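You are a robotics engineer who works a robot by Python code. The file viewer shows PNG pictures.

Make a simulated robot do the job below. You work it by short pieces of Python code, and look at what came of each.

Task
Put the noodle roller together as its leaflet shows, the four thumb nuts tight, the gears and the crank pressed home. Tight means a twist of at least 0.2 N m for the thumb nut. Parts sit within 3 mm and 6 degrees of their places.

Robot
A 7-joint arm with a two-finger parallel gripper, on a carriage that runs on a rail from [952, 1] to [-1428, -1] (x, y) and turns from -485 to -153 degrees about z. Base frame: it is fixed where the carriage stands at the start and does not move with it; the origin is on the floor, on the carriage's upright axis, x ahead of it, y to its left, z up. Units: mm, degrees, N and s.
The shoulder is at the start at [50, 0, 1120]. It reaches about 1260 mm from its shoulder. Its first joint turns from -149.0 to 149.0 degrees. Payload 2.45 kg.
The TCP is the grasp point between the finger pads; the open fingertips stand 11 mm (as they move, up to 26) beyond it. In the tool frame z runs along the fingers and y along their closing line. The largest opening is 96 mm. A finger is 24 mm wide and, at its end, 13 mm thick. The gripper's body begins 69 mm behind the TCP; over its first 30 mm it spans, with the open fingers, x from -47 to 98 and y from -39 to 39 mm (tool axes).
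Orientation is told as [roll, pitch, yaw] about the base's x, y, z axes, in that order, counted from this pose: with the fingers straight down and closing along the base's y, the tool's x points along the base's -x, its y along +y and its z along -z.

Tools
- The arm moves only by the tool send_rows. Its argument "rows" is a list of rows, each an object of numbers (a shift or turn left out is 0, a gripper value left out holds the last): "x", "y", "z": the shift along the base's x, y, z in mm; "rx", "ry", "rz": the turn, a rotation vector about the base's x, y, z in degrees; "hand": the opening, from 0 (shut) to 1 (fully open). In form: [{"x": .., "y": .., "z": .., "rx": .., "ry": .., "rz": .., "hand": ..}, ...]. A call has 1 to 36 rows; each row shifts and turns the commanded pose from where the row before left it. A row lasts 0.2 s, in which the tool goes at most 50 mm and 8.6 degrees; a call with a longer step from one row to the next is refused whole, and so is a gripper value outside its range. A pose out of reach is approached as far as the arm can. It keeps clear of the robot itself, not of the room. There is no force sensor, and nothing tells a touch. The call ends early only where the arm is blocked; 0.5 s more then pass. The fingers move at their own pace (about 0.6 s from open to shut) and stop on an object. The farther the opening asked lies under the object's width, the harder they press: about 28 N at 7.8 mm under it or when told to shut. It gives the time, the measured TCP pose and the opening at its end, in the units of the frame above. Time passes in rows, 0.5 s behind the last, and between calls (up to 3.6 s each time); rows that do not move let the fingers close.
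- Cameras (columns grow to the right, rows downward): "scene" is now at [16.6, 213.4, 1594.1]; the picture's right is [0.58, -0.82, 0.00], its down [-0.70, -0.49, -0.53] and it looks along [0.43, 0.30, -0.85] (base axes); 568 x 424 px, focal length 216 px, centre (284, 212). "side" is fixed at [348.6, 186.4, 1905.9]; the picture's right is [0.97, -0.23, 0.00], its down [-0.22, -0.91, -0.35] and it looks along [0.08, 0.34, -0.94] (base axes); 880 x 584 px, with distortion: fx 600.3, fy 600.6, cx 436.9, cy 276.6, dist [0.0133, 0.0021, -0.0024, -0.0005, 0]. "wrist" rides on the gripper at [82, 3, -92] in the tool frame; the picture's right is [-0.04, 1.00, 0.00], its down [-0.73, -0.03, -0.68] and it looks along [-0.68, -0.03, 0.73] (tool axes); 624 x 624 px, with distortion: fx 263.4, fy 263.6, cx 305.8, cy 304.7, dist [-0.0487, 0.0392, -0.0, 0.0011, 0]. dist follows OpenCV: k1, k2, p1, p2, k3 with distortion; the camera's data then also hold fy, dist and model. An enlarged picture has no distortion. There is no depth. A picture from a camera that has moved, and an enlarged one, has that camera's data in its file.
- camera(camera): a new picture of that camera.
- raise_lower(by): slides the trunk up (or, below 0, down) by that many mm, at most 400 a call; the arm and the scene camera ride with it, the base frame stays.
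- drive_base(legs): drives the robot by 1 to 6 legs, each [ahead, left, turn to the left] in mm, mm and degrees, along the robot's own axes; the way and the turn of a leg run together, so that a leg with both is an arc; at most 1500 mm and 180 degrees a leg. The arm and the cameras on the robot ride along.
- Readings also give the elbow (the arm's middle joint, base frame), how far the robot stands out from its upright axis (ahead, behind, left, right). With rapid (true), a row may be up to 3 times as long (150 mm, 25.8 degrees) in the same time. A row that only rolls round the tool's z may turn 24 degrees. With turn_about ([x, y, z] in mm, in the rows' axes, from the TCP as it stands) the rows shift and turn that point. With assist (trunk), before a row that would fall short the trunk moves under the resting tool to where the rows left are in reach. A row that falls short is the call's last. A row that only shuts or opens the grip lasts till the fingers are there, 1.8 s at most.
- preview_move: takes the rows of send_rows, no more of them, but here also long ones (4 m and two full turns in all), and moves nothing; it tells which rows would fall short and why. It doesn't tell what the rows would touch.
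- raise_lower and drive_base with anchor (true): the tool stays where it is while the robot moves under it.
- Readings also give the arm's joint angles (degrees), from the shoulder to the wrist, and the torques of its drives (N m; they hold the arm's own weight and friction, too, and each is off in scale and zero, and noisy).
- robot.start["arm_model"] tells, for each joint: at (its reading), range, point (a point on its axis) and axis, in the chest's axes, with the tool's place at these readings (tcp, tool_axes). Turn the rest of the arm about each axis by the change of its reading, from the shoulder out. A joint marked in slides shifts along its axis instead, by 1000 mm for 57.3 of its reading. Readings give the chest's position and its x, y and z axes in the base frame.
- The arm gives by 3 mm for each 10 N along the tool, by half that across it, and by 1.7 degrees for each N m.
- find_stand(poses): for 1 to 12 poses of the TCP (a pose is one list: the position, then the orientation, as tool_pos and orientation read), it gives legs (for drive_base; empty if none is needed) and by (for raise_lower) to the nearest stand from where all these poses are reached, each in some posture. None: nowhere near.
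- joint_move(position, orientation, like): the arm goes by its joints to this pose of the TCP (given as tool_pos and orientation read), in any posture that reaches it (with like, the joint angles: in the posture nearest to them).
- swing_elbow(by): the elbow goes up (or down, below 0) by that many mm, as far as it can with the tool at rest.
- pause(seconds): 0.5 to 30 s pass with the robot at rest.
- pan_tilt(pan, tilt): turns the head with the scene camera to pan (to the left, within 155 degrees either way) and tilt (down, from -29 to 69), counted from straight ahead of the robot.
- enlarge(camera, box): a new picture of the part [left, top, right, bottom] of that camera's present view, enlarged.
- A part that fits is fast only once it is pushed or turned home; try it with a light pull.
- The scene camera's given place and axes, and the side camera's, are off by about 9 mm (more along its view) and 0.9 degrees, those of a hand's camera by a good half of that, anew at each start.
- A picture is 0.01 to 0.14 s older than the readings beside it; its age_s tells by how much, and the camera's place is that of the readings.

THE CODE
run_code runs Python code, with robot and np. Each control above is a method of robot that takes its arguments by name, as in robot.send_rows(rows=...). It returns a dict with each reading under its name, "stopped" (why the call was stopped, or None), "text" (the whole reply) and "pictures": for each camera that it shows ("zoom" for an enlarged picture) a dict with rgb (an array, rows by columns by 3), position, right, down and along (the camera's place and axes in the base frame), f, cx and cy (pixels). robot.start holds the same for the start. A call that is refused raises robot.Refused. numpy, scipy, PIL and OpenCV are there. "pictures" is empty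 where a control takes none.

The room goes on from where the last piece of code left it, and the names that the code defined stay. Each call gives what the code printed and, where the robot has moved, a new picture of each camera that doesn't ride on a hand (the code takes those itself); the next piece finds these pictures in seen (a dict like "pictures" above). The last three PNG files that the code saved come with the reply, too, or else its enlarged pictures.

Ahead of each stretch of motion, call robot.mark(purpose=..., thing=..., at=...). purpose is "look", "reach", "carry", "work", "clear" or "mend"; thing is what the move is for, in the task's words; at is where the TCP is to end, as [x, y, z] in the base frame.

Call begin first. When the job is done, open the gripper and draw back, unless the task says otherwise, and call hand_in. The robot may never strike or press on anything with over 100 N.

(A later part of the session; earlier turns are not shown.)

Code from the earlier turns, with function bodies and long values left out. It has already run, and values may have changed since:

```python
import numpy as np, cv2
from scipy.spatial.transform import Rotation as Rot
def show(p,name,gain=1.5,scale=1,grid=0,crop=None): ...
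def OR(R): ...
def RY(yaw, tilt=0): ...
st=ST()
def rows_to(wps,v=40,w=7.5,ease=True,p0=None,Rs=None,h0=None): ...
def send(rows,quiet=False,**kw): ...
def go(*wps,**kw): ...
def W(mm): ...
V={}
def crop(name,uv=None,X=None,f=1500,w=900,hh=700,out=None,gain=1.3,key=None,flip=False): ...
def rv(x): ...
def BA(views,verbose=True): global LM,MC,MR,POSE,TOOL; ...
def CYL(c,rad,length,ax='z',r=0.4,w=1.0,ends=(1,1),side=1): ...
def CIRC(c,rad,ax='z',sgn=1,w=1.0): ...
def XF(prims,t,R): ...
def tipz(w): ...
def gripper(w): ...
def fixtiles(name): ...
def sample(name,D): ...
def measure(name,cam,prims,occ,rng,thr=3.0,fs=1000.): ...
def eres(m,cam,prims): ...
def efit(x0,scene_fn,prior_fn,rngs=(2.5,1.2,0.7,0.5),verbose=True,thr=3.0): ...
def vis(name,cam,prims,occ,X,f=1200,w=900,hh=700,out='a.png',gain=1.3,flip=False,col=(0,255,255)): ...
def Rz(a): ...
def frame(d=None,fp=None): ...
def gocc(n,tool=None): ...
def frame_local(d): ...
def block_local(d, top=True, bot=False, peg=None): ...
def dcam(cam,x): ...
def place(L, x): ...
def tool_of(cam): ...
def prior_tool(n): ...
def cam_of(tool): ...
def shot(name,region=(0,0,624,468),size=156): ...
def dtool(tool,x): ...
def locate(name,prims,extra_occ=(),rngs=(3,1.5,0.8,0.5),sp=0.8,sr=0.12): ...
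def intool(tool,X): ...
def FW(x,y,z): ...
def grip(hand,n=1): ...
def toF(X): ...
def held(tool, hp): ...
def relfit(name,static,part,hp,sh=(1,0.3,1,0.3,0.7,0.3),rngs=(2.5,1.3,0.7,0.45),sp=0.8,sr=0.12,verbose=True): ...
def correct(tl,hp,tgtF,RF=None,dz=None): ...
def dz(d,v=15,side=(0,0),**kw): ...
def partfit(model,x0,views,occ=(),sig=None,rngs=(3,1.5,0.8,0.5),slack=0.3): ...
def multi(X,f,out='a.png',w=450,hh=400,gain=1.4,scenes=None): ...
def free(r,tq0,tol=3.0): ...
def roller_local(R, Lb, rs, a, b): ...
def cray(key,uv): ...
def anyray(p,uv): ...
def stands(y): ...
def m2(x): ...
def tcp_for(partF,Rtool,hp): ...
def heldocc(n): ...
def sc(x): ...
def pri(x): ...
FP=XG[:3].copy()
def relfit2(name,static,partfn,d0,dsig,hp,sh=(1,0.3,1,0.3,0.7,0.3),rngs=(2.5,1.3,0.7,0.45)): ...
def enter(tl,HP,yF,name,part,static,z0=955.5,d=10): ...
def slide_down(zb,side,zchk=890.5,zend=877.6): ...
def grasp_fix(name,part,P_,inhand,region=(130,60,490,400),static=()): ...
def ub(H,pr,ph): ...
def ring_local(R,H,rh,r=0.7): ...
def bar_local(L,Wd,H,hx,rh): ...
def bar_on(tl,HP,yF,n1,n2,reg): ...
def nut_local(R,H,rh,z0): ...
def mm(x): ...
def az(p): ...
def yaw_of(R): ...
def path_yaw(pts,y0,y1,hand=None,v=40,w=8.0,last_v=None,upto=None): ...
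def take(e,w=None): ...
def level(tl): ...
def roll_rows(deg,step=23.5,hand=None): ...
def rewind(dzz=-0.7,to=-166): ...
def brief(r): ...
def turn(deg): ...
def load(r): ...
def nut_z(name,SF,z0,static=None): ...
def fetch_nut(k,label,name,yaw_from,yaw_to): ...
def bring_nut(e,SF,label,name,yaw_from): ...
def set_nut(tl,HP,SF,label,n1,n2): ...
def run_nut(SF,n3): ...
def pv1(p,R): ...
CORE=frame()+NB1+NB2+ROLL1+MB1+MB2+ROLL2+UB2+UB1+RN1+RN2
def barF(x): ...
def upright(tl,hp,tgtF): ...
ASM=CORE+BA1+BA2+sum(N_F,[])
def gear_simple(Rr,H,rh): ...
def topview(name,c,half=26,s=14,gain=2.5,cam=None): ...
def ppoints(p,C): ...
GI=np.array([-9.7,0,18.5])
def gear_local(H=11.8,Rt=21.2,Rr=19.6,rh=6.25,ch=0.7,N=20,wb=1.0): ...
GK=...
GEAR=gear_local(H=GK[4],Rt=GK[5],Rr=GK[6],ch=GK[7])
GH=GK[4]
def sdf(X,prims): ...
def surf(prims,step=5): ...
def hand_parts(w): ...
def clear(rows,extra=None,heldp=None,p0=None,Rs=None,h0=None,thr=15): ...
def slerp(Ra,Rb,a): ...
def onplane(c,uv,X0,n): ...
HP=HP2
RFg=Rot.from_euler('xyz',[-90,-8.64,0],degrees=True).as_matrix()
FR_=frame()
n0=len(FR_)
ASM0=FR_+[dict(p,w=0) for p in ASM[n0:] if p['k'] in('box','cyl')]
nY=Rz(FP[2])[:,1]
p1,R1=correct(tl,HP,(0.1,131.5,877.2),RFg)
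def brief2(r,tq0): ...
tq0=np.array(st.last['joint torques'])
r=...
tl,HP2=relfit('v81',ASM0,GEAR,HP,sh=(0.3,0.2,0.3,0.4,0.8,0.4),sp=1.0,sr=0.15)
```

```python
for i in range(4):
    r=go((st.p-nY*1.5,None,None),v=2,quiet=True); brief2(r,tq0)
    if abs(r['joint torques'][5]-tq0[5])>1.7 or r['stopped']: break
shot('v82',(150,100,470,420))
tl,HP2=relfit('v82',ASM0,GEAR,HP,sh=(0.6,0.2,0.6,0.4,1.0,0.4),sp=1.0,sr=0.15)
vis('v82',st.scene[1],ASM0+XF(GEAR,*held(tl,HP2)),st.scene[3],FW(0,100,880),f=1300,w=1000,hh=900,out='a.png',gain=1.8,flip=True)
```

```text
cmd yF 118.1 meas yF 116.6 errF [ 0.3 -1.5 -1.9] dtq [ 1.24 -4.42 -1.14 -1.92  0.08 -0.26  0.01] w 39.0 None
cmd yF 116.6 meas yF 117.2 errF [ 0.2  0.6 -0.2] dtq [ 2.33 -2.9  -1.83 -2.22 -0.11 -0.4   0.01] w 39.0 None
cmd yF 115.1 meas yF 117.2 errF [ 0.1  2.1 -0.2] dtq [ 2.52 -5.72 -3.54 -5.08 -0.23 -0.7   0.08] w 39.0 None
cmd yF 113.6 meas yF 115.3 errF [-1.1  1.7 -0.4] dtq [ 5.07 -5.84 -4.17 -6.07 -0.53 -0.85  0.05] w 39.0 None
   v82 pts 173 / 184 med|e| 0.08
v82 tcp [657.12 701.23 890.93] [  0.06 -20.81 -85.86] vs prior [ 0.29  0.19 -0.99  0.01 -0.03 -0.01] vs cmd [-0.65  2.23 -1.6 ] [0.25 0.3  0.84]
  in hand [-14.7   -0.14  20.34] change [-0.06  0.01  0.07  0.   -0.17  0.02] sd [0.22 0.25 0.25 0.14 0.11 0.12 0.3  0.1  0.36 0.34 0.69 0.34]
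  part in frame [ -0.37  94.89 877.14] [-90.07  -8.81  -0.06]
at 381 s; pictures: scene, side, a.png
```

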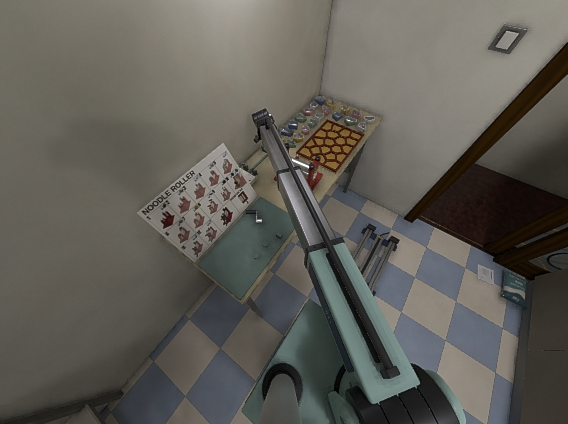

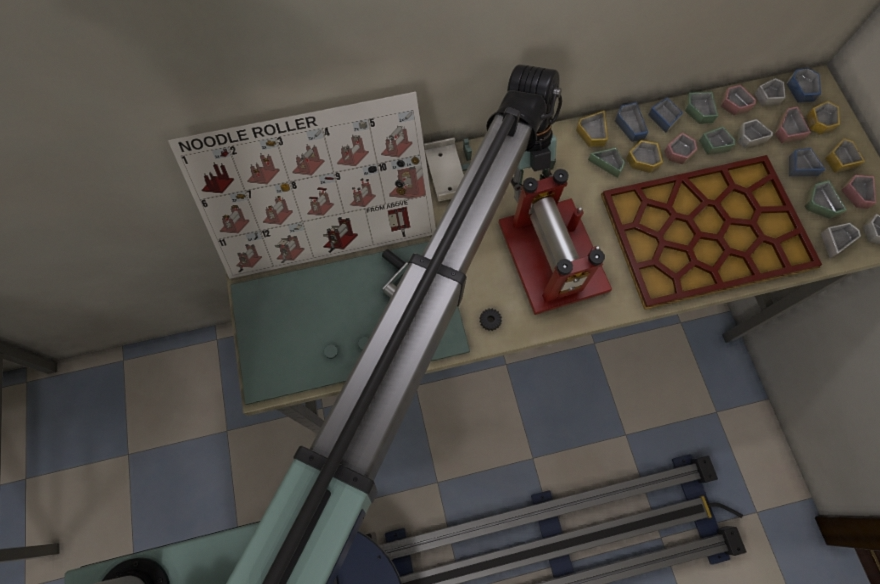

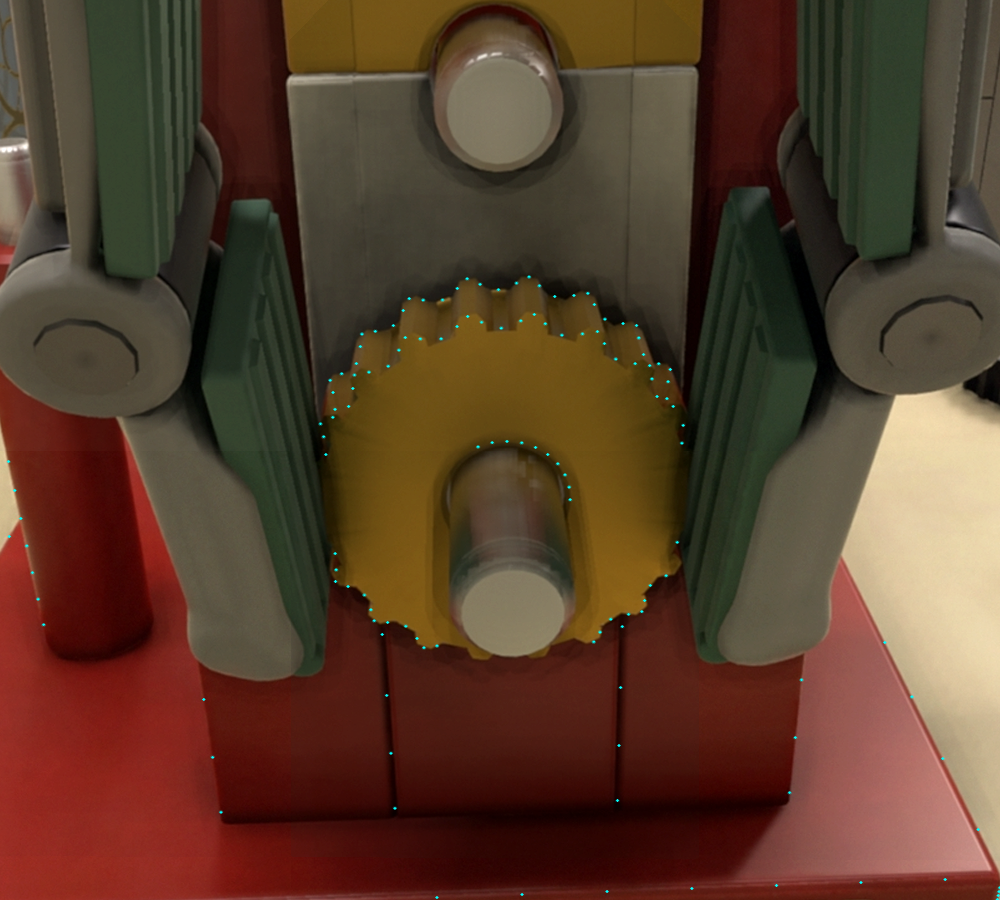

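```python
def tipfit(name,y0=128.5,z0=877.15,occ=()):
    # end face of a shaft: circle r 4.8 at (x,y,z) in the frame; x,z held
    def m(x): return XF([CIRC((x[0],x[1],x[2]),4.8,'y',1)],FW(0,0,0),Rz(FP[2]))
    return partfit(m,[0,y0,z0],[name],occ=occ,sig=[0.2,2,0.08],slack=0.01)
for v in ('v81','v82'): tipfit(v)
for i in range(3):
    r=go((st.p-nY*1.5,None,None),v=2,quiet=True); brief2(r,tq0)
    if abs(r['joint torques'][5]-tq0[5])>2.1 or r['stopped']: break
shot('v83',(150,100,470,420))
tl,HP2=relfit('v83',ASM0,GEAR,HP,sh=(0.6,0.2,0.6,0.4,1.0,0.4),sp=1.0,sr=0.15)
vis('v83',st.scene[1],ASM0+XF(GEAR,*held(tl,HP2)),st.scene[3],FW(0,100,880),f=1300,w=1000,hh=900,out='a.png',gain=1.8,flip=True)
tipfit('v83')
```

```text
v81 pts 28 / 28 med|e| 0.03
fit [  0.18 128.89 877.15] sd [0.09 0.21 0.08] slack [-0. -0.  0.]
   v82 pts 28 / 28 med|e| 0.05
fit [ -0.27 127.92 877.15] sd [0.1  0.21 0.08] slack [ 0.  0. -0.]
cmd yF 112.1 meas yF 115.3 errF [-1.1  3.2 -0.4] dtq [ 7.04 -6.42 -5.03 -6.57 -0.68 -1.03 -0.01] w 39.0 None
cmd yF 110.6 meas yF 115.2 errF [-1.2  4.6 -0.3] dtq [ 9.49 -7.41 -6.09 -8.57 -1.05 -1.33  0.  ] w 39.0 None
cmd yF 109.1 meas yF 115.1 errF [-1.3  6.  -0.3] dtq [ 11.15  -8.28  -7.84 -10.91  -1.34  -1.81   0.02] w 39.0 None
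   v83 pts 176 / 185 med|e| 0.08
v83 tcp [657.23 701.13 891.09] [  0.04 -20.45 -85.92] vs prior [ 0.83  0.6  -0.97  0.02 -0.04  0.05] vs cmd [-0.87  6.61 -1.45] [0.61 0.34 0.78]
  in hand [-14.69  -0.14  20.36] change [-0.05  0.01  0.08  0.   -0.23  0.02] sd [0.22 0.25 0.26 0.14 0.11 0.12 0.3  0.1  0.36 0.34 0.67 0.34]
  part in frame [ -0.29  94.86 877.15] [-89.77  -8.8   -0.18]
   v83 pts 28 / 28 med|e| 0.03
fit [ -0.19 127.86 877.15] sd [0.1  0.2  0.08] slack [ 0.  0. -0.]
at 382 s; pictures: scene, side, a.png
```

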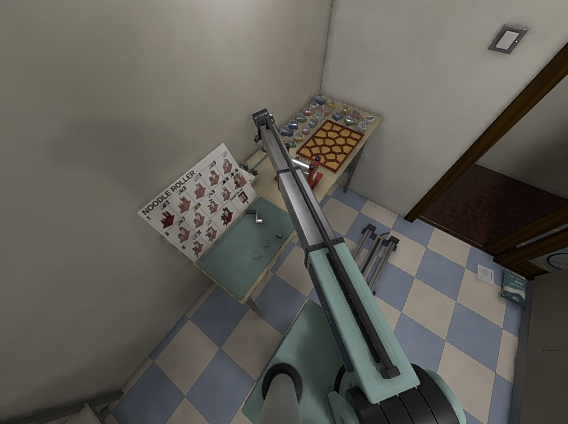

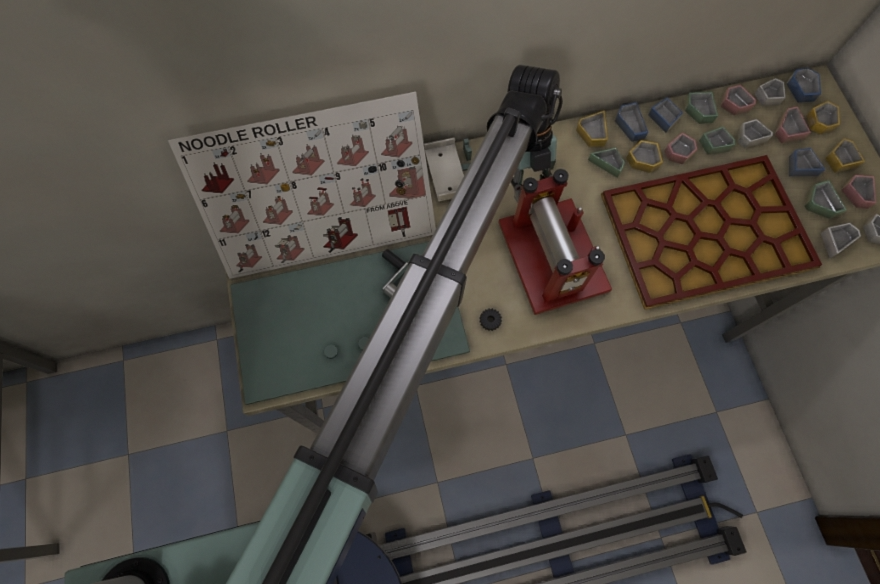

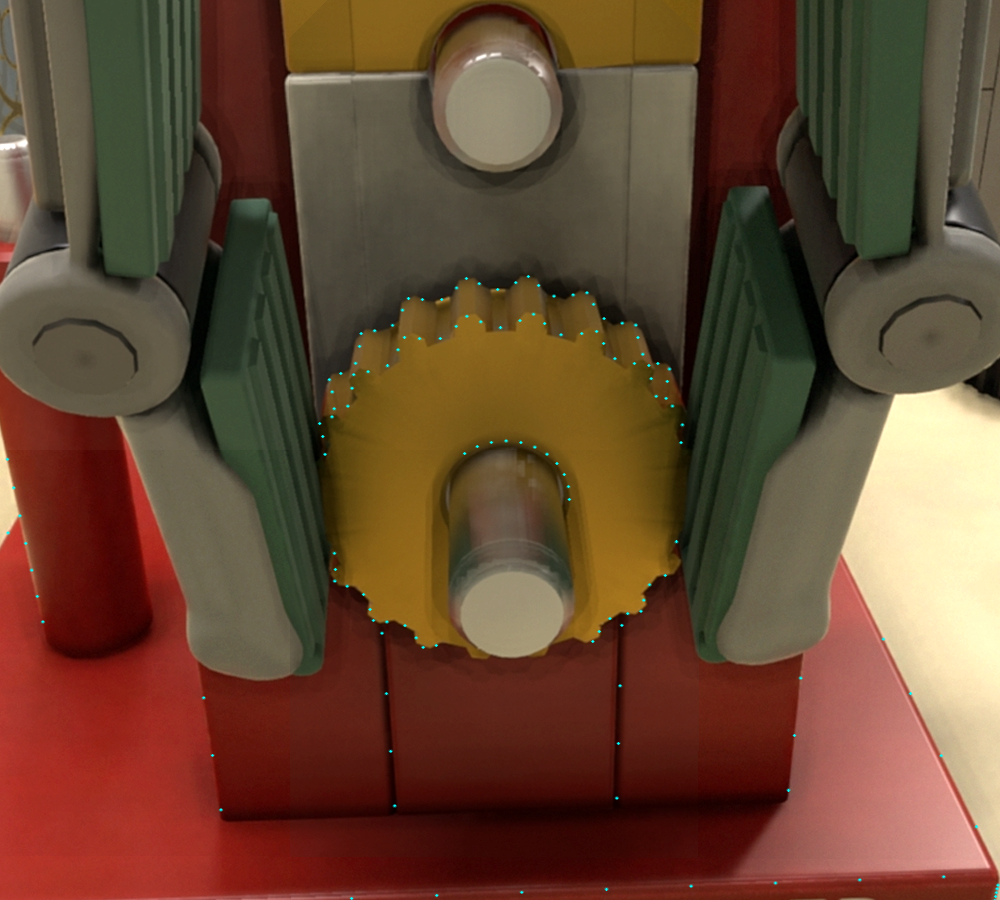

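```python
for i in range(2):
    r=go((st.p-nY*2.2,None,None),v=2.5,quiet=True); brief2(r,tq0)
    if abs(r['joint torques'][5]-tq0[5])>3.4 or r['stopped']: break
shot('v84',(150,100,470,420))
tl,HP2=relfit('v84',ASM0,GEAR,HP,sh=(0.6,0.2,0.6,0.4,1.0,0.4),sp=1.0,sr=0.15)
vis('v84',st.scene[1],ASM0+XF(GEAR,*held(tl,HP2)),st.scene[3],FW(0,100,880),f=1300,w=1000,hh=900,out='a.png',gain=1.8,flip=True)
tipfit('v84',128)
```

```text
cmd yF 106.9 meas yF 114.9 errF [-1.3  8.  -0.2] dtq [ 14.69  -8.96 -10.09 -13.16  -1.89  -2.3    0.08] w 39.0 None
cmd yF 104.7 meas yF 113.2 errF [-1.5  8.5 -1.5] dtq [ 17.18  -8.03 -10.44 -14.04  -2.29  -2.49   0.1 ] w 39.0 None
   v84 pts 161 / 165 med|e| 0.08
v84 tcp [657.01 699.54 890.9 ] [  0.07 -20.05 -85.76] vs prior [ 0.73  0.74 -0.17  0.01 -0.04  0.03] vs cmd [-1.42  9.42 -1.64] [1.01 0.33 0.94]
  in hand [-14.15  -0.15  20.41] change [ 0.49 -0.    0.13 -0.01 -0.    0.02] sd [0.22 0.25 0.26 0.14 0.11 0.12 0.31 0.11 0.38 0.35 0.68 0.35]
  part in frame [ -0.58  93.89 876.58] [-89.14  -8.83  -0.09]
   v84 pts 28 / 28 med|e| 0.25
fit [ -0.2  127.89 877.15] sd [0.15 0.25 0.08] slack [ 0.  0. -0.]
at 383 s; pictures: scene, side, a.png
```

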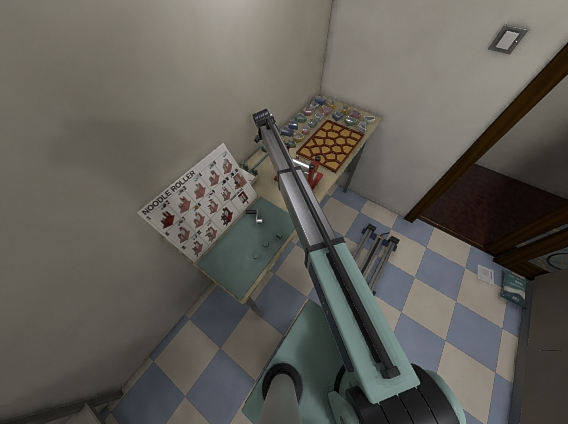

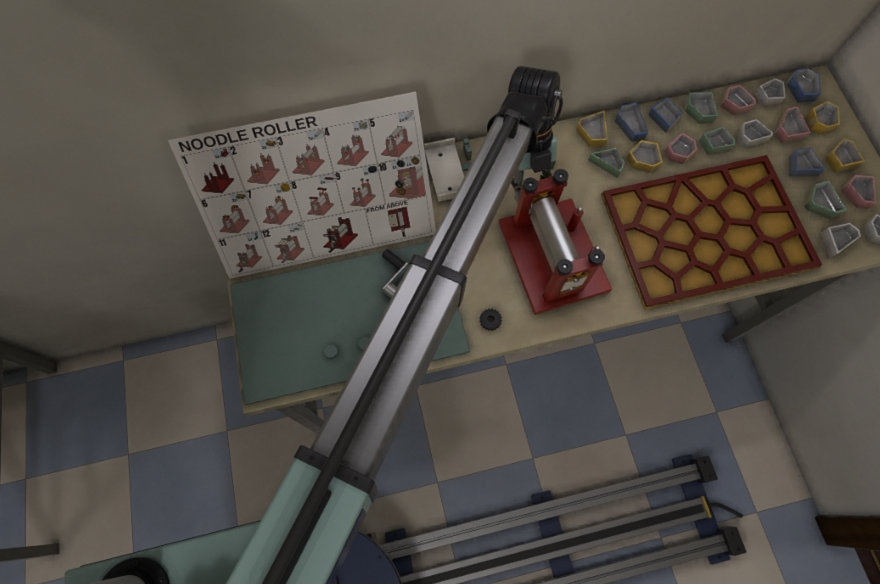

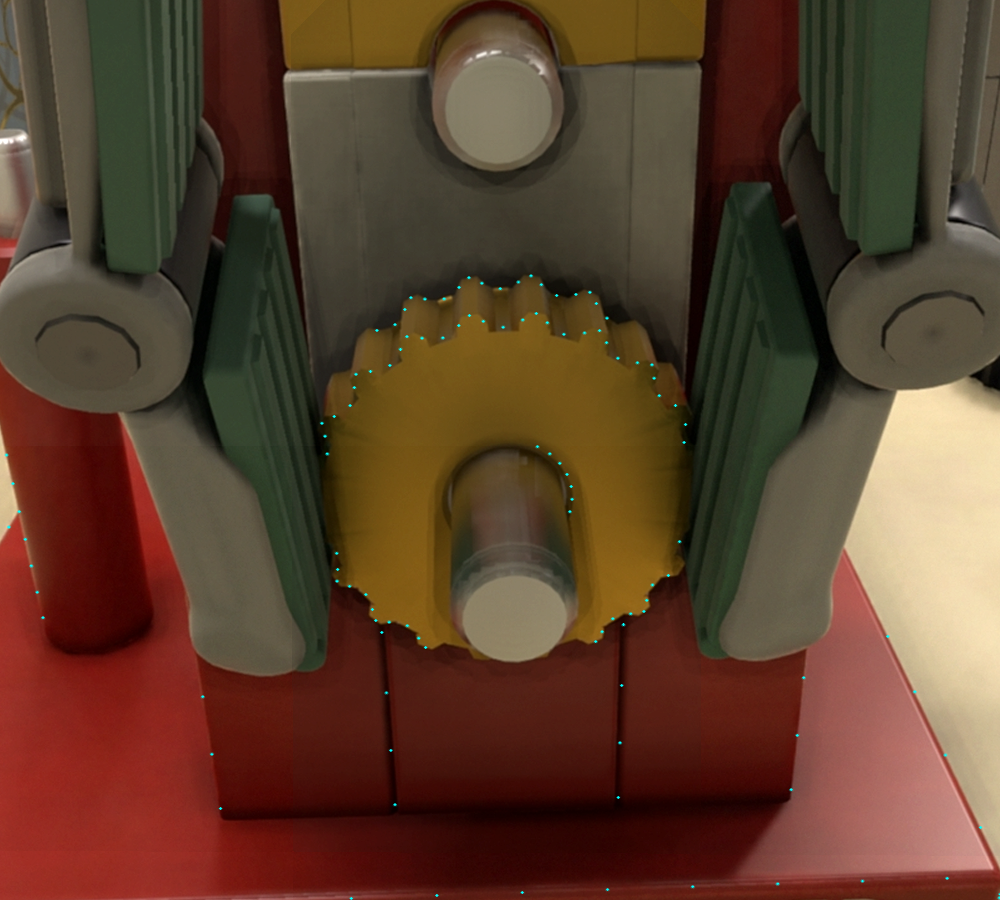

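```python
robot.mark(purpose='work',thing='brass gear',at=[float(v) for v in st.p+nY*14])
r=go((st.p+nY*12,None,None),v=5,quiet=True); brief2(r,tq0)
if r['joint torques'][5]-tq0[5]<0.7:
    r=go((st.p+nY*2.5,None,None),v=2.5,quiet=True); brief2(r,tq0)
shot('v85',(150,100,470,420))
tl,HP3=relfit('v85',ASM0,GEAR,HP2,sh=(1.0,0.2,1.0,0.4,1.0,0.4),sp=1.0,sr=0.15)
vis('v85',st.scene[1],ASM0+XF(GEAR,*held(tl,HP3)),st.scene[3],FW(0,100,880),f=1300,w=1000,hh=900,out='a.png',gain=1.8,flip=True)
tipfit('v85',129.5)
```

```text
cmd yF 116.7 meas yF 111.8 errF [-0.  -4.9 -1.8] dtq [ 1.49 -1.58  0.52  0.23 -0.53 -0.18  0.18] w 39.0 None
cmd yF 119.2 meas yF 115.8 errF [ 0.5 -3.4 -1.6] dtq [-4.12  0.11  1.17  1.24  0.5   0.25  0.02] w 39.0 None
   v85 pts 176 / 184 med|e| 0.09
v85 tcp [658.1  701.65 890.56] [  0.04 -21.03 -86.06] vs prior [-0.09  0.11 -0.25 -0.01 -0.02 -0.01] vs cmd [ 0.75 -2.94 -1.97] [0.04 0.3  0.63]
  in hand [-13.35  -0.15  19.89] change [ 0.81 -0.   -0.52  0.    0.24 -0.01] sd [0.22 0.25 0.25 0.14 0.11 0.12 0.37 0.1  0.46 0.35 0.73 0.35]
  part in frame [  0.55  96.61 876.79] [-89.89  -8.79  -0.28]
   v85 pts 26 / 28 med|e| 0.23
fit [  0.08 130.18 877.15] sd [0.16 0.29 0.08] slack [-0. -0.  0.]
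at 384 s; pictures: scene, side, a.png
```

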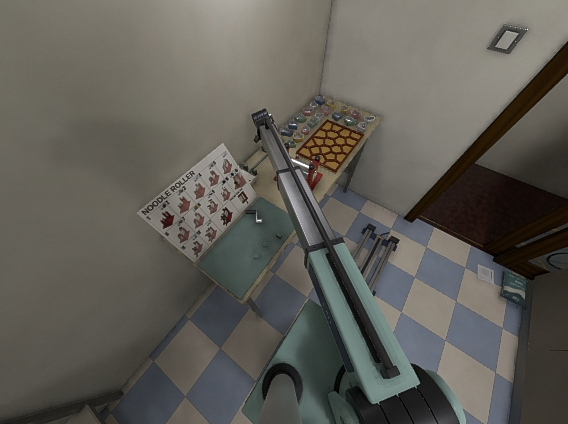

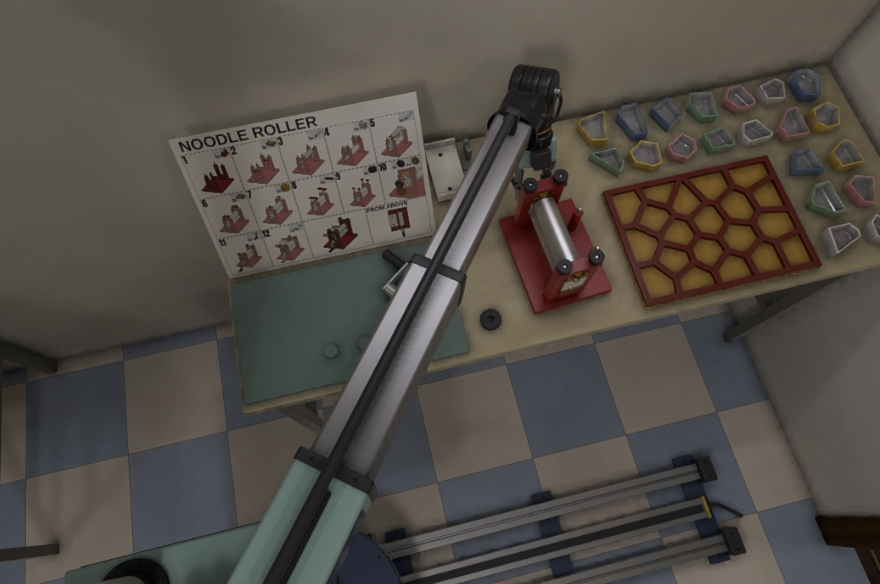

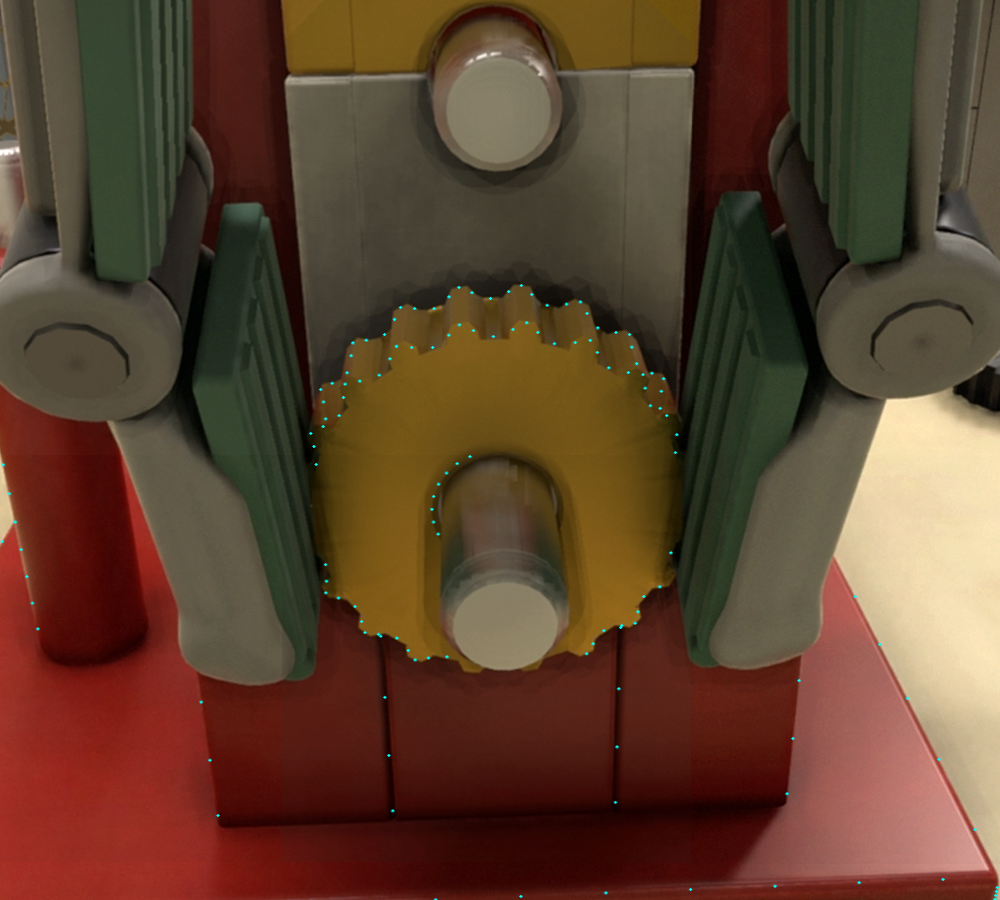

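```python
RG=Rz(FP[2])@RFg
ASM_noGear=list(ASM)
GSOL=[CYL((0,0,GH/2),21.3,GH,w=0)]
ASM=ASM_noGear+XF(GSOL,FW(0,96.8,877.15),RG)
ASM0=ASM0+XF(GSOL,FW(0,96.8,877.15),RG)
Rk=RY(-86,68); ck=GK[:3]+[0,0,GH/2]; gk=ck-Rk@GI; print(gk)
R_0=st.R.copy()
p0=st.p-nY*2.5
pre=[dict(x=float(-nY[0]*2.5),y=float(-nY[1]*2.5),hand=0.0),dict(hand=W(54)),dict(hand=W(54))]
wps=[(p0+[-2,17,32],None,None,22),(p0+[-25,38,62],None,None,35),([570,722,965],slerp(R_0,Rk,0.12),None),([535,610,945],slerp(R_0,Rk,0.5),None),([524,500,880],slerp(R_0,Rk,0.92),None),(gk+[-1,1,27],Rk,W(56),22)]
rows=rows_to(wps,v=42,w=8,p0=p0,h0=W(54))
clear(pre+rows,heldp=None,p0=st.p,h0=W(40))
clear(rows,p0=p0,h0=W(54))
print(robot.preview_move(rows=pre+rows)['text'])
show(V['v85'],'a.png',1.0,0.4)
```

```text
[525.16780133 474.35140545 821.71339809]
rows 20 {'fingers/roller': (-5.7, 0), 'links/roller': (2.5, 0), 'motor/roller': (9.0, 0)}
rows 17 {'fingers/roller': (6.5, 0), 'links/roller': (12.6, 6)}
every row is in reach
at 384 s; pictures: scene, side, a.png
```

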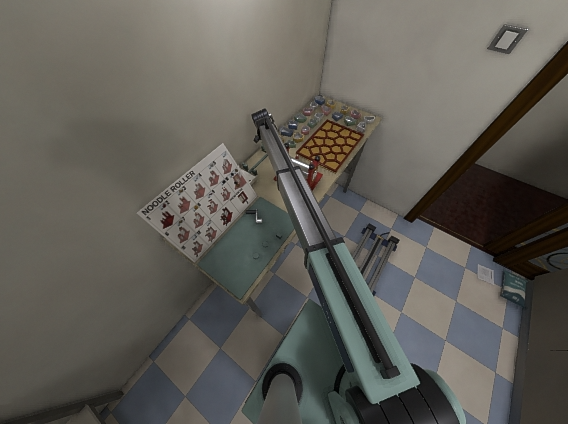

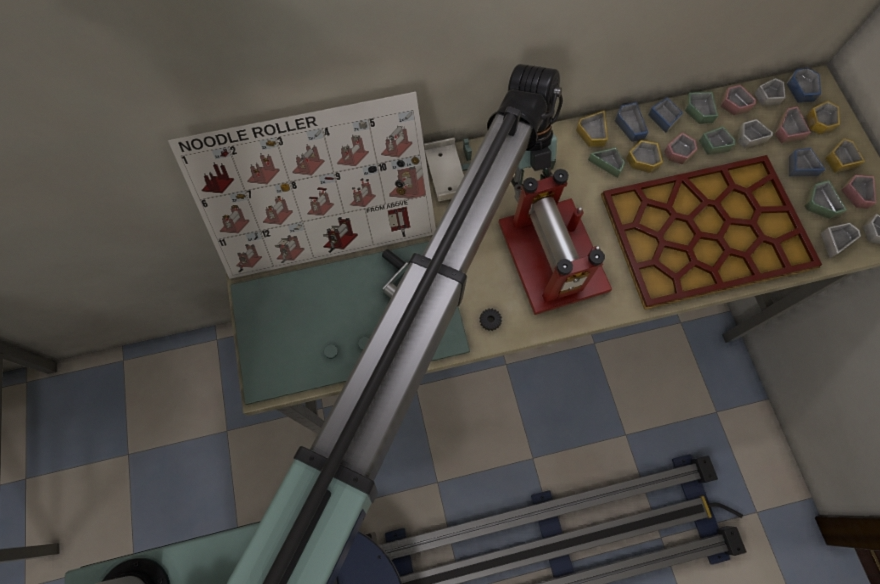

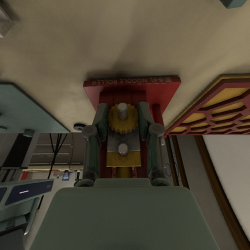

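```python
robot.mark(purpose='clear',thing='brass gear',at=[float(v) for v in p0+[-25,38,62]])
r=send([dict(x=float(-nY[0]*1.0),y=float(-nY[1]*1.0),hand=W(54)),dict(hand=W(54))],quiet=True); print(r['gripper_width'])
rows=rows_to(wps,v=42,w=8)
r=send(rows[:3],quiet=True) if False else None
robot.mark(purpose='reach',thing='black gear',at=[float(v) for v in gk])
r=send(rows)
shot('v86',(130,60,490,400))
tl=locate('v86',place(GEAR,GK[:4])+FR_,sp=1.2)
d=intool(tl,ck); print(d, tl[1].T@[0,0,1.])
vis('v86',POSE['v86'],place(GEAR,GK[:4])+FR_,gocc('v86'),ck,f=2200,w=800,hh=700,out='b.png',gain=2.0)
show(V['v86'],'a.png',1.4,1.5)
```

```text
53.4
t 388.9 pos [524.2, 475.3, 846.0] ori [2.3, 67.8, -83.5] w 55.6 | err [ 0.  -0.1 -2.7] [-0.12 -0.88  0.37] | q [-29.4, 64.0, 4.7, 4.7, 78.9, -58.4, 71.3] tq [1.98, 20.88, -13.0, -12.36, 0.74, -0.36, -0.06] chest z 1201.7
   v86 pts 198 / 226 med|e| 0.08
v86 tcp [524.9  475.21 847.56] [  2.46  67.81 -83.49] vs prior [ 0.57  0.11  1.16  0.01 -0.01 -0.08] sd [0.1  0.14 0.33 0.1  0.11 0.04] vs cmd [ 0.73 -0.14 -1.15] [-0.1  -0.94  0.23]
[-33.91386565  -0.41792471  27.47065013] [ 0.9259535   0.01621985 -0.37728905]
at 389 s; pictures: scene, side, b.png, a.png
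```

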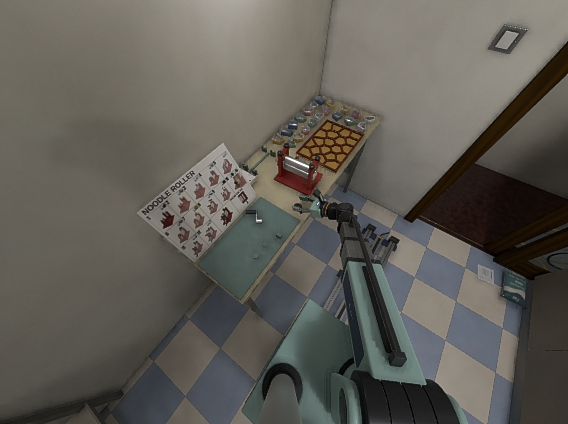

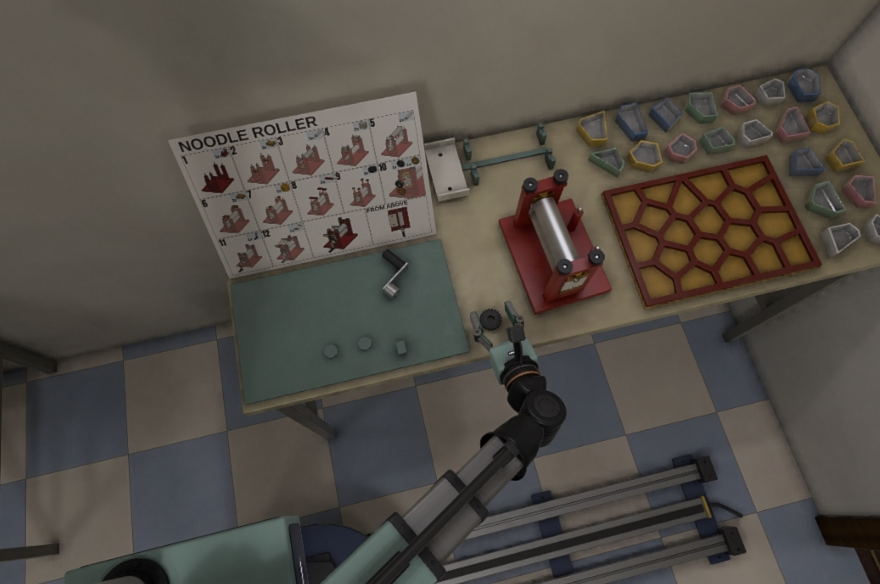

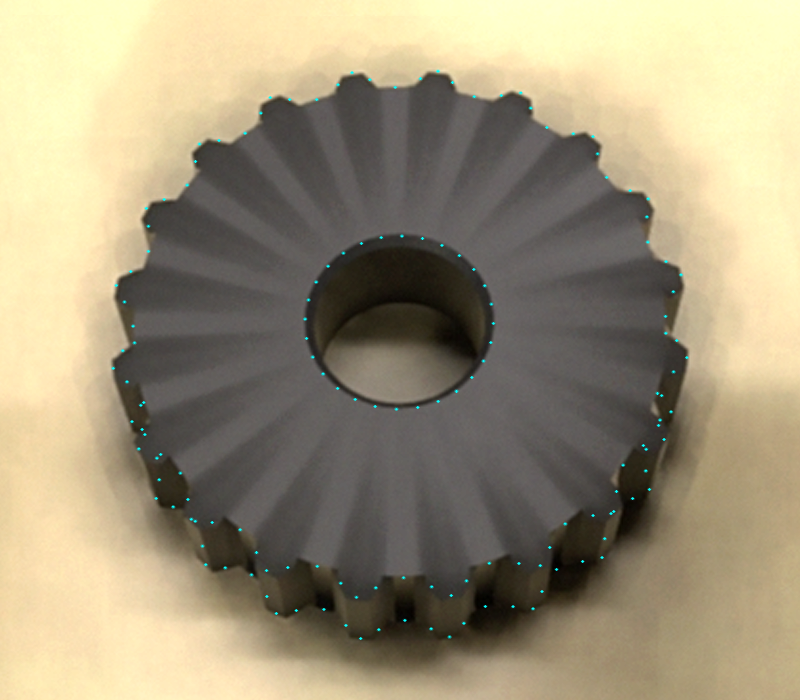

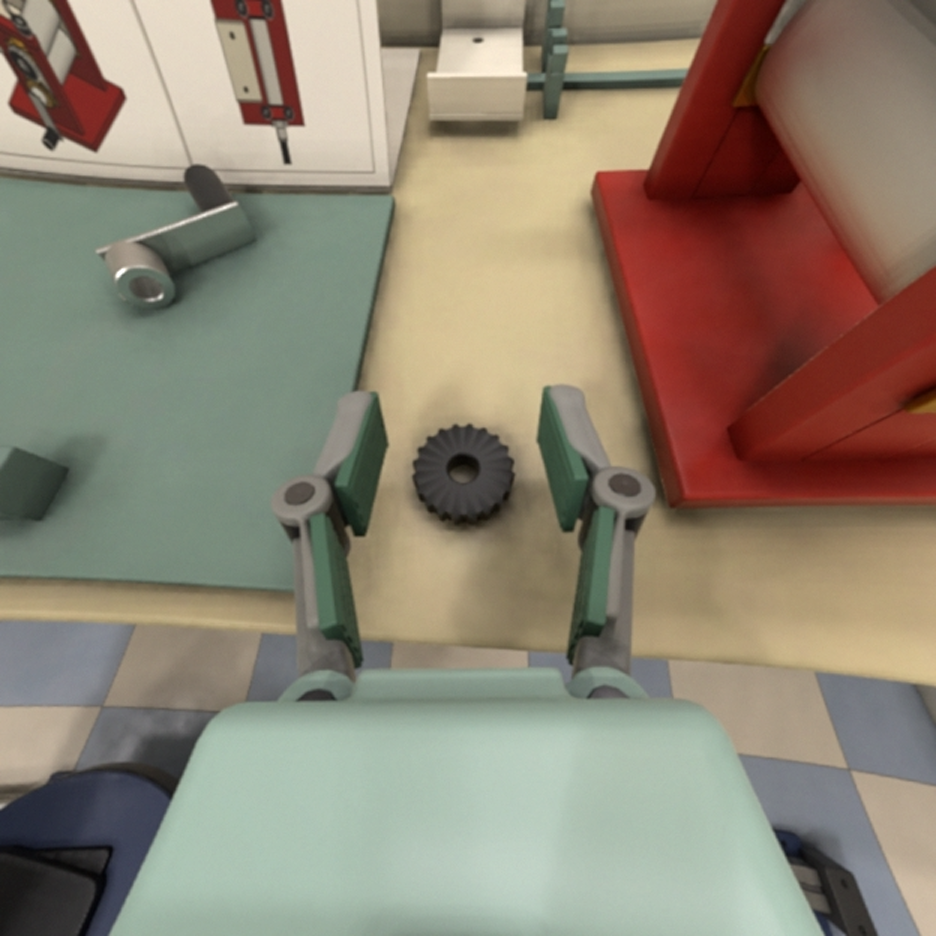

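```python
shot('v86b',(40,0,380,230),size=110); TOOL['v86b']=TOOL['v86']; POSE['v86b']=POSE['v86']
dR=Rk@tl[1].T; Rt=Rk
pt=ck-Rt@GI; e=pt-tl[0]; print(e)
rows=rows_to([(st.p+e*[1,1,0.55],dR@st.R,W(52)),(st.p+e,None,None)],v=9)
clear(rows,p0=tl[0],Rs=tl[1])
tq0=np.array(st.last['joint torques'])
r=send(rows); print((np.array(r['joint torques'])-tq0).round(2))
r=grip(0)
shot('v87',(200,200,420,380))
t0=prior_tool('v87')
HP=(intool(t0,GK),t0[1].T@Rz(GK[3]))
tl,HP=relfit('v87',[],GEAR,HP,sh=(1,1,1,1.0,1.0,1.5),sp=0.05,sr=0.01)
print('centre in tool',(HP[0]+HP[1]@[0,0,GH/2]).round(2),'axis',HP[1][:,2],np.degrees(np.arctan2(-HP[1][2,2],HP[1][0,2])),np.degrees(np.arcsin(HP[1][1,2])))
vis(*st.scene,held(tl,HP)[0],f=2000,w=900,hh=800,out='a.png',gain=1.8)
```

```text
[  0.26891619  -0.85872295 -25.84991147]
rows 4 {'fingers/table': (1.5, 3), 'links/table': (14.2, 3), 'fingers/mat': (13.2, 3), 'links/mat': (11.1, 3)}
t 390.2 pos [523.4, 471.9, 820.4] ori [-0.3, 68.2, -86.0] w 52.5 | err [-1.  -2.6 -2.5] [ 0.09 -0.81  0.51] | q [-29.0, 61.8, 5.0, 5.0, 80.5, -58.8, 69.4] tq [1.49, 20.42, -13.73, -13.17, 0.71, -0.43, -0.18] chest z 1201.7
[-0.49 -0.46 -0.73 -0.81 -0.03 -0.07 -0.12]
t 391.2 pos [523.2, 472.1, 820.8] ori [-0.5, 68.3, -86.3] w 40.4 | err [-1.2 -2.4 -2.1] [ 0.19 -0.73  0.39] | q [-29.1, 61.8, 5.0, 5.0, 80.5, -58.7, 69.5] tq [2.14, 18.39, -12.96, -12.11, 0.4, -0.34, -0.11] chest z 1201.8
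   v87 pts 117 / 130 med|e| 0.06
v87 tcp [523.73 472.46 820.37] [ -0.44  68.3  -86.25] vs prior [ 0.  0.  0.  0.  0. -0.] vs cmd [-0.71 -2.03 -2.49] [ 0.19 -0.76  0.39]
  in hand [-13.49  -0.05  21.69] change [-0.41 -1.72  0.02 -0.05 -0.55 -0.39] sd [0.05 0.05 0.05 0.01 0.01 0.01 0.32 0.15 0.42 0.56 0.61 0.69]
  part in frame [-150.19  -87.31  799.82] [-0.48 -0.47 -9.09]
centre in tool [-8.27 -0.11 19.67] axis [ 0.93262788 -0.0095529  -0.36071316] 21.14501151253171 -0.5473493904286987
at 391 s; pictures: scene, side, a.png
```

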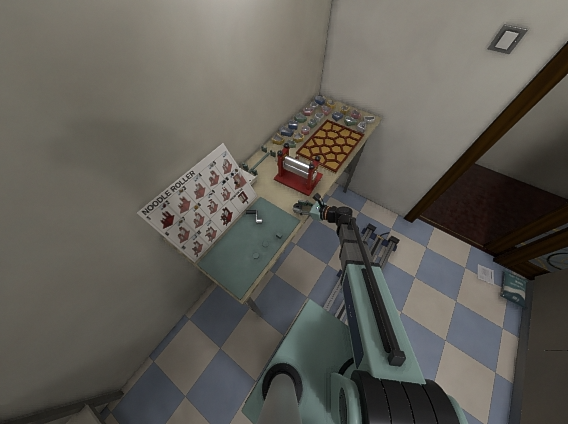

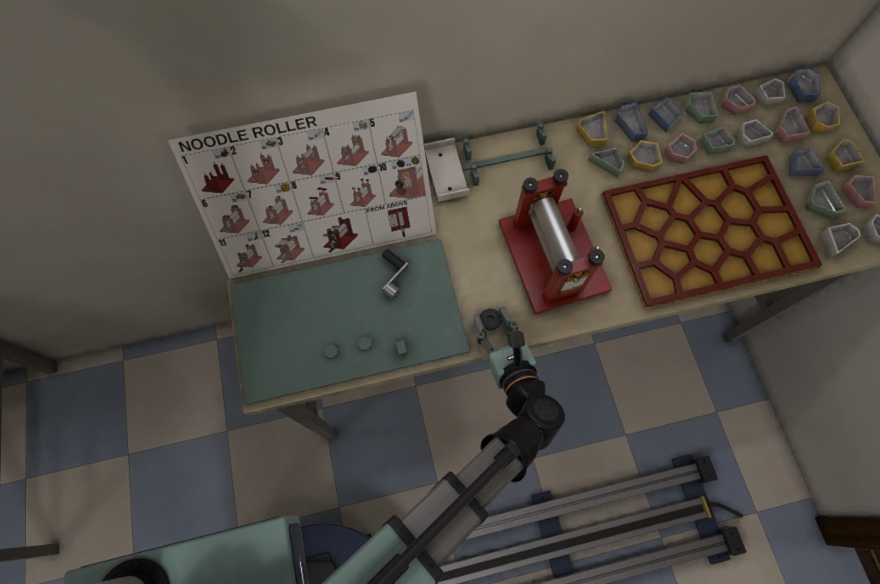

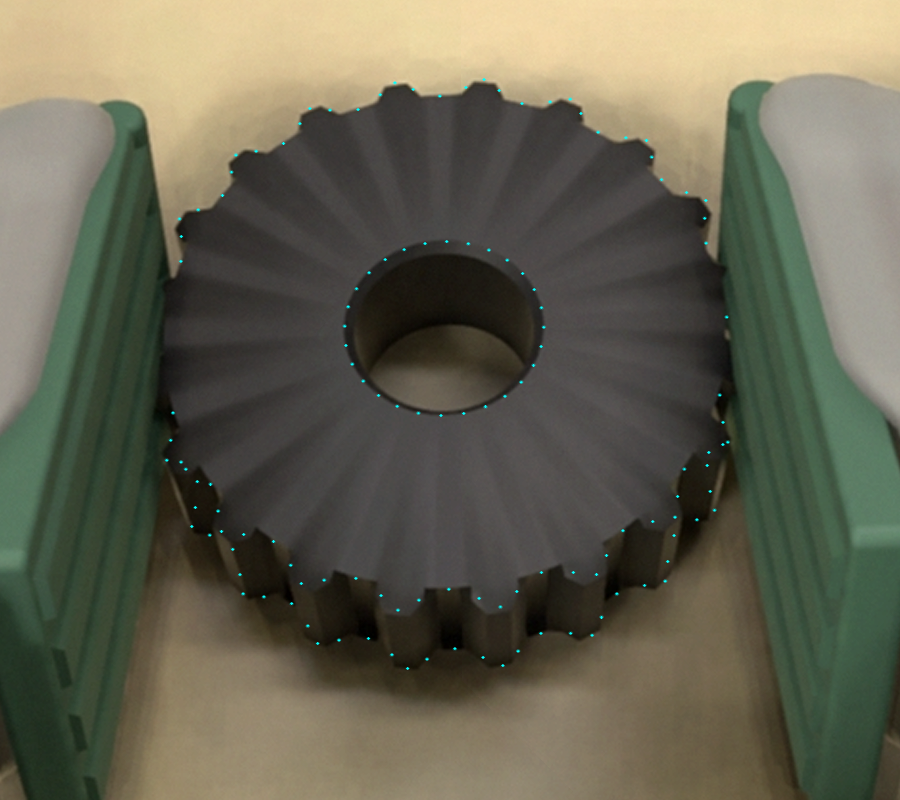

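```python
def m(x): return XF([CIRC((x[0],x[1],x[2]),4.8,'y',1)],FW(0,0,0),Rz(FP[2]))
for v in ('v79','v80','v81','v83'): partfit(m,[0,108.7,919.15],[v],sig=[0.5,0.05,0.5],slack=0.01)
partfit(m,[0,108.7,919.15],['v79','v80','v81','v83'],sig=[0.5,1,0.5],slack=0.15)
GP=surf([CYL((0,0,GH/2),21.3,GH)],3)@HP[1].T+HP[0]
RFk=Rot.from_euler('xyz',[-90,-17.8,0],degrees=True).as_matrix()
Rp=Rz(FP[2])@RFk@HP[1].T; print(OR(Rp))
Rc_=rv([-0.2,-0.35,-0.7])@Rp   # usual pose error there
off=np.array([-0.2,0.8,1.5])
pt=lambda x,y,z: FW(x,y,z)-Rp@HP[0]+off
R_0=st.R.copy()
wps=[(st.p+[0,0,30],None,None,25),([525,520,900],slerp(R_0,Rc_,0.14),None),([535,620,960],slerp(R_0,Rc_,0.55),None),([565,705,965],slerp(R_0,Rc_,0.92),None),(pt(-40,124,926),Rc_,None,35),(pt(-8,117,920),Rc_,None,20),(pt(0,114.5,919.3),Rc_,None,10)]
rows=rows_to(wps,v=42,w=8)
clear(rows,heldp=(GP,40.4))
print(robot.preview_move(rows=rows)['text'])
show(V['v87'],'a.png',1.0,0.4)
```

```text
v79 pts 28 / 28 med|e| 0.10
fit [ -0.27 108.7  919.22] sd [0.15 0.05 0.14] slack [ 0.  0. -0.]
   v80 pts 21 / 28 med|e| 0.17
fit [  0.59 108.7  918.97] sd [0.18 0.05 0.17] slack [-0. -0.  0.]
   v81 pts 24 / 28 med|e| 0.06
fit [ -0.29 108.7  918.96] sd [0.15 0.05 0.13] slack [ 0. -0.  0.]
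   v83 pts 28 / 28 med|e| 0.04
fit [ -0.29 108.7  919.03] sd [0.11 0.05 0.11] slack [ 0. -0.  0.]
   v79 pts 20 / 28 med|e| 0.11
   v80 pts 21 / 28 med|e| 0.09
   v81 pts 19 / 28 med|e| 0.14
   v83 pts 19 / 28 med|e| 0.11
fit [  0.71 109.17 919.  ] sd [0.11 0.85 0.19] slack [-0. -0.  0.  0. -0. -0. -0. -0.  0. -0. -0.  0.]
[  9.38020292 -20.80326544 -89.68945187]
rows 17 {'fingers/roller': (11.1, 14), 'held/roller': (7.3, 16)}
every row is in reach
at 391 s; pictures: scene, side, a.png
```

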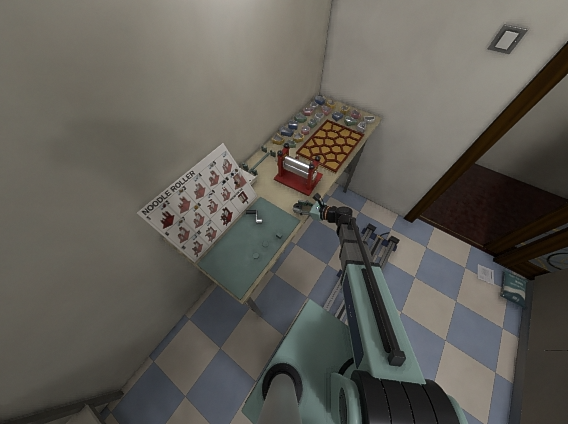

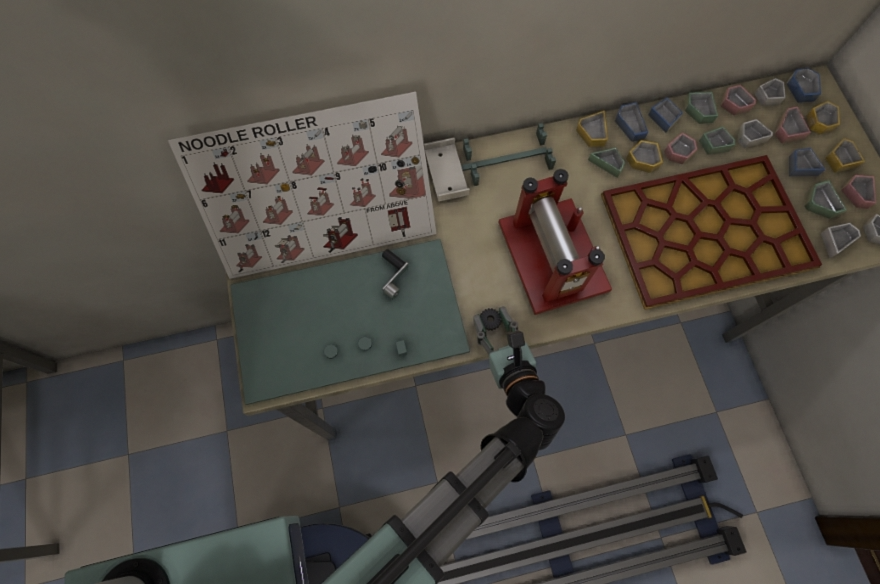

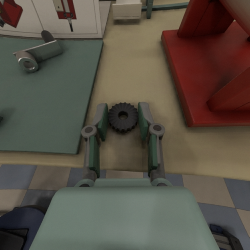

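```python
robot.mark(purpose='carry',thing='black gear',at=[float(v) for v in pt(0,96,919.15)])
r=send(rows); print(r['stands out'])
shot('v88',(100,40,560,420))
tl,HP2=relfit('v88',ASM0,GEAR,HP,sh=(0.3,0.3,0.3,0.5,0.5,0.5),sp=1.0,sr=0.15)
vis('v88',st.scene[1],ASM0+XF(GEAR,*held(tl,HP2))+XF(GEAR,FW(0,96.8,877.15),RG),st.scene[3],FW(0,105,895),f=1000,w=1000,hh=1000,out='a.png',gain=1.8,flip=True)
cc=crop('v88',X=FW(0,112,917),f=4000,w=700,hh=600,out='b.png',gain=3,flip=True)
```

```text
t 395.1 pos [653.6, 719.5, 933.4] ori [9.3, -21.0, -89.4] w 40.4 | err [-0.1 -1.4 -2.6] [0.   0.43 0.96] | q [-54.5, 86.0, 14.9, 14.9, -20.0, -97.1, 141.7] tq [1.92, 36.67, -1.84, -1.68, -0.77, -0.16, -0.17] chest z 1201.7
[1162.0, 1638.0, 859.0, 218.0]
   v88 pts 235 / 247 med|e| 0.08
v88 tcp [653.93 720.24 933.19] [  9.37 -20.95 -89.48] vs prior [ 0.11  0.55 -0.29  0.03 -0.02 -0.04] vs cmd [ 0.28 -0.64 -2.83] [0.05 0.36 0.91]
  in hand [-13.49  -0.07  21.68] change [-0.01 -0.02 -0.   -0.01  0.02  0.05] sd [0.22 0.31 0.3  0.13 0.09 0.1  0.18 0.1  0.22 0.38 0.41 0.4 ]
  part in frame [  0.14 114.61 918.02] [-90.12 -17.81   0.2 ]
at 395 s; pictures: scene, side, a.png, b.png
```

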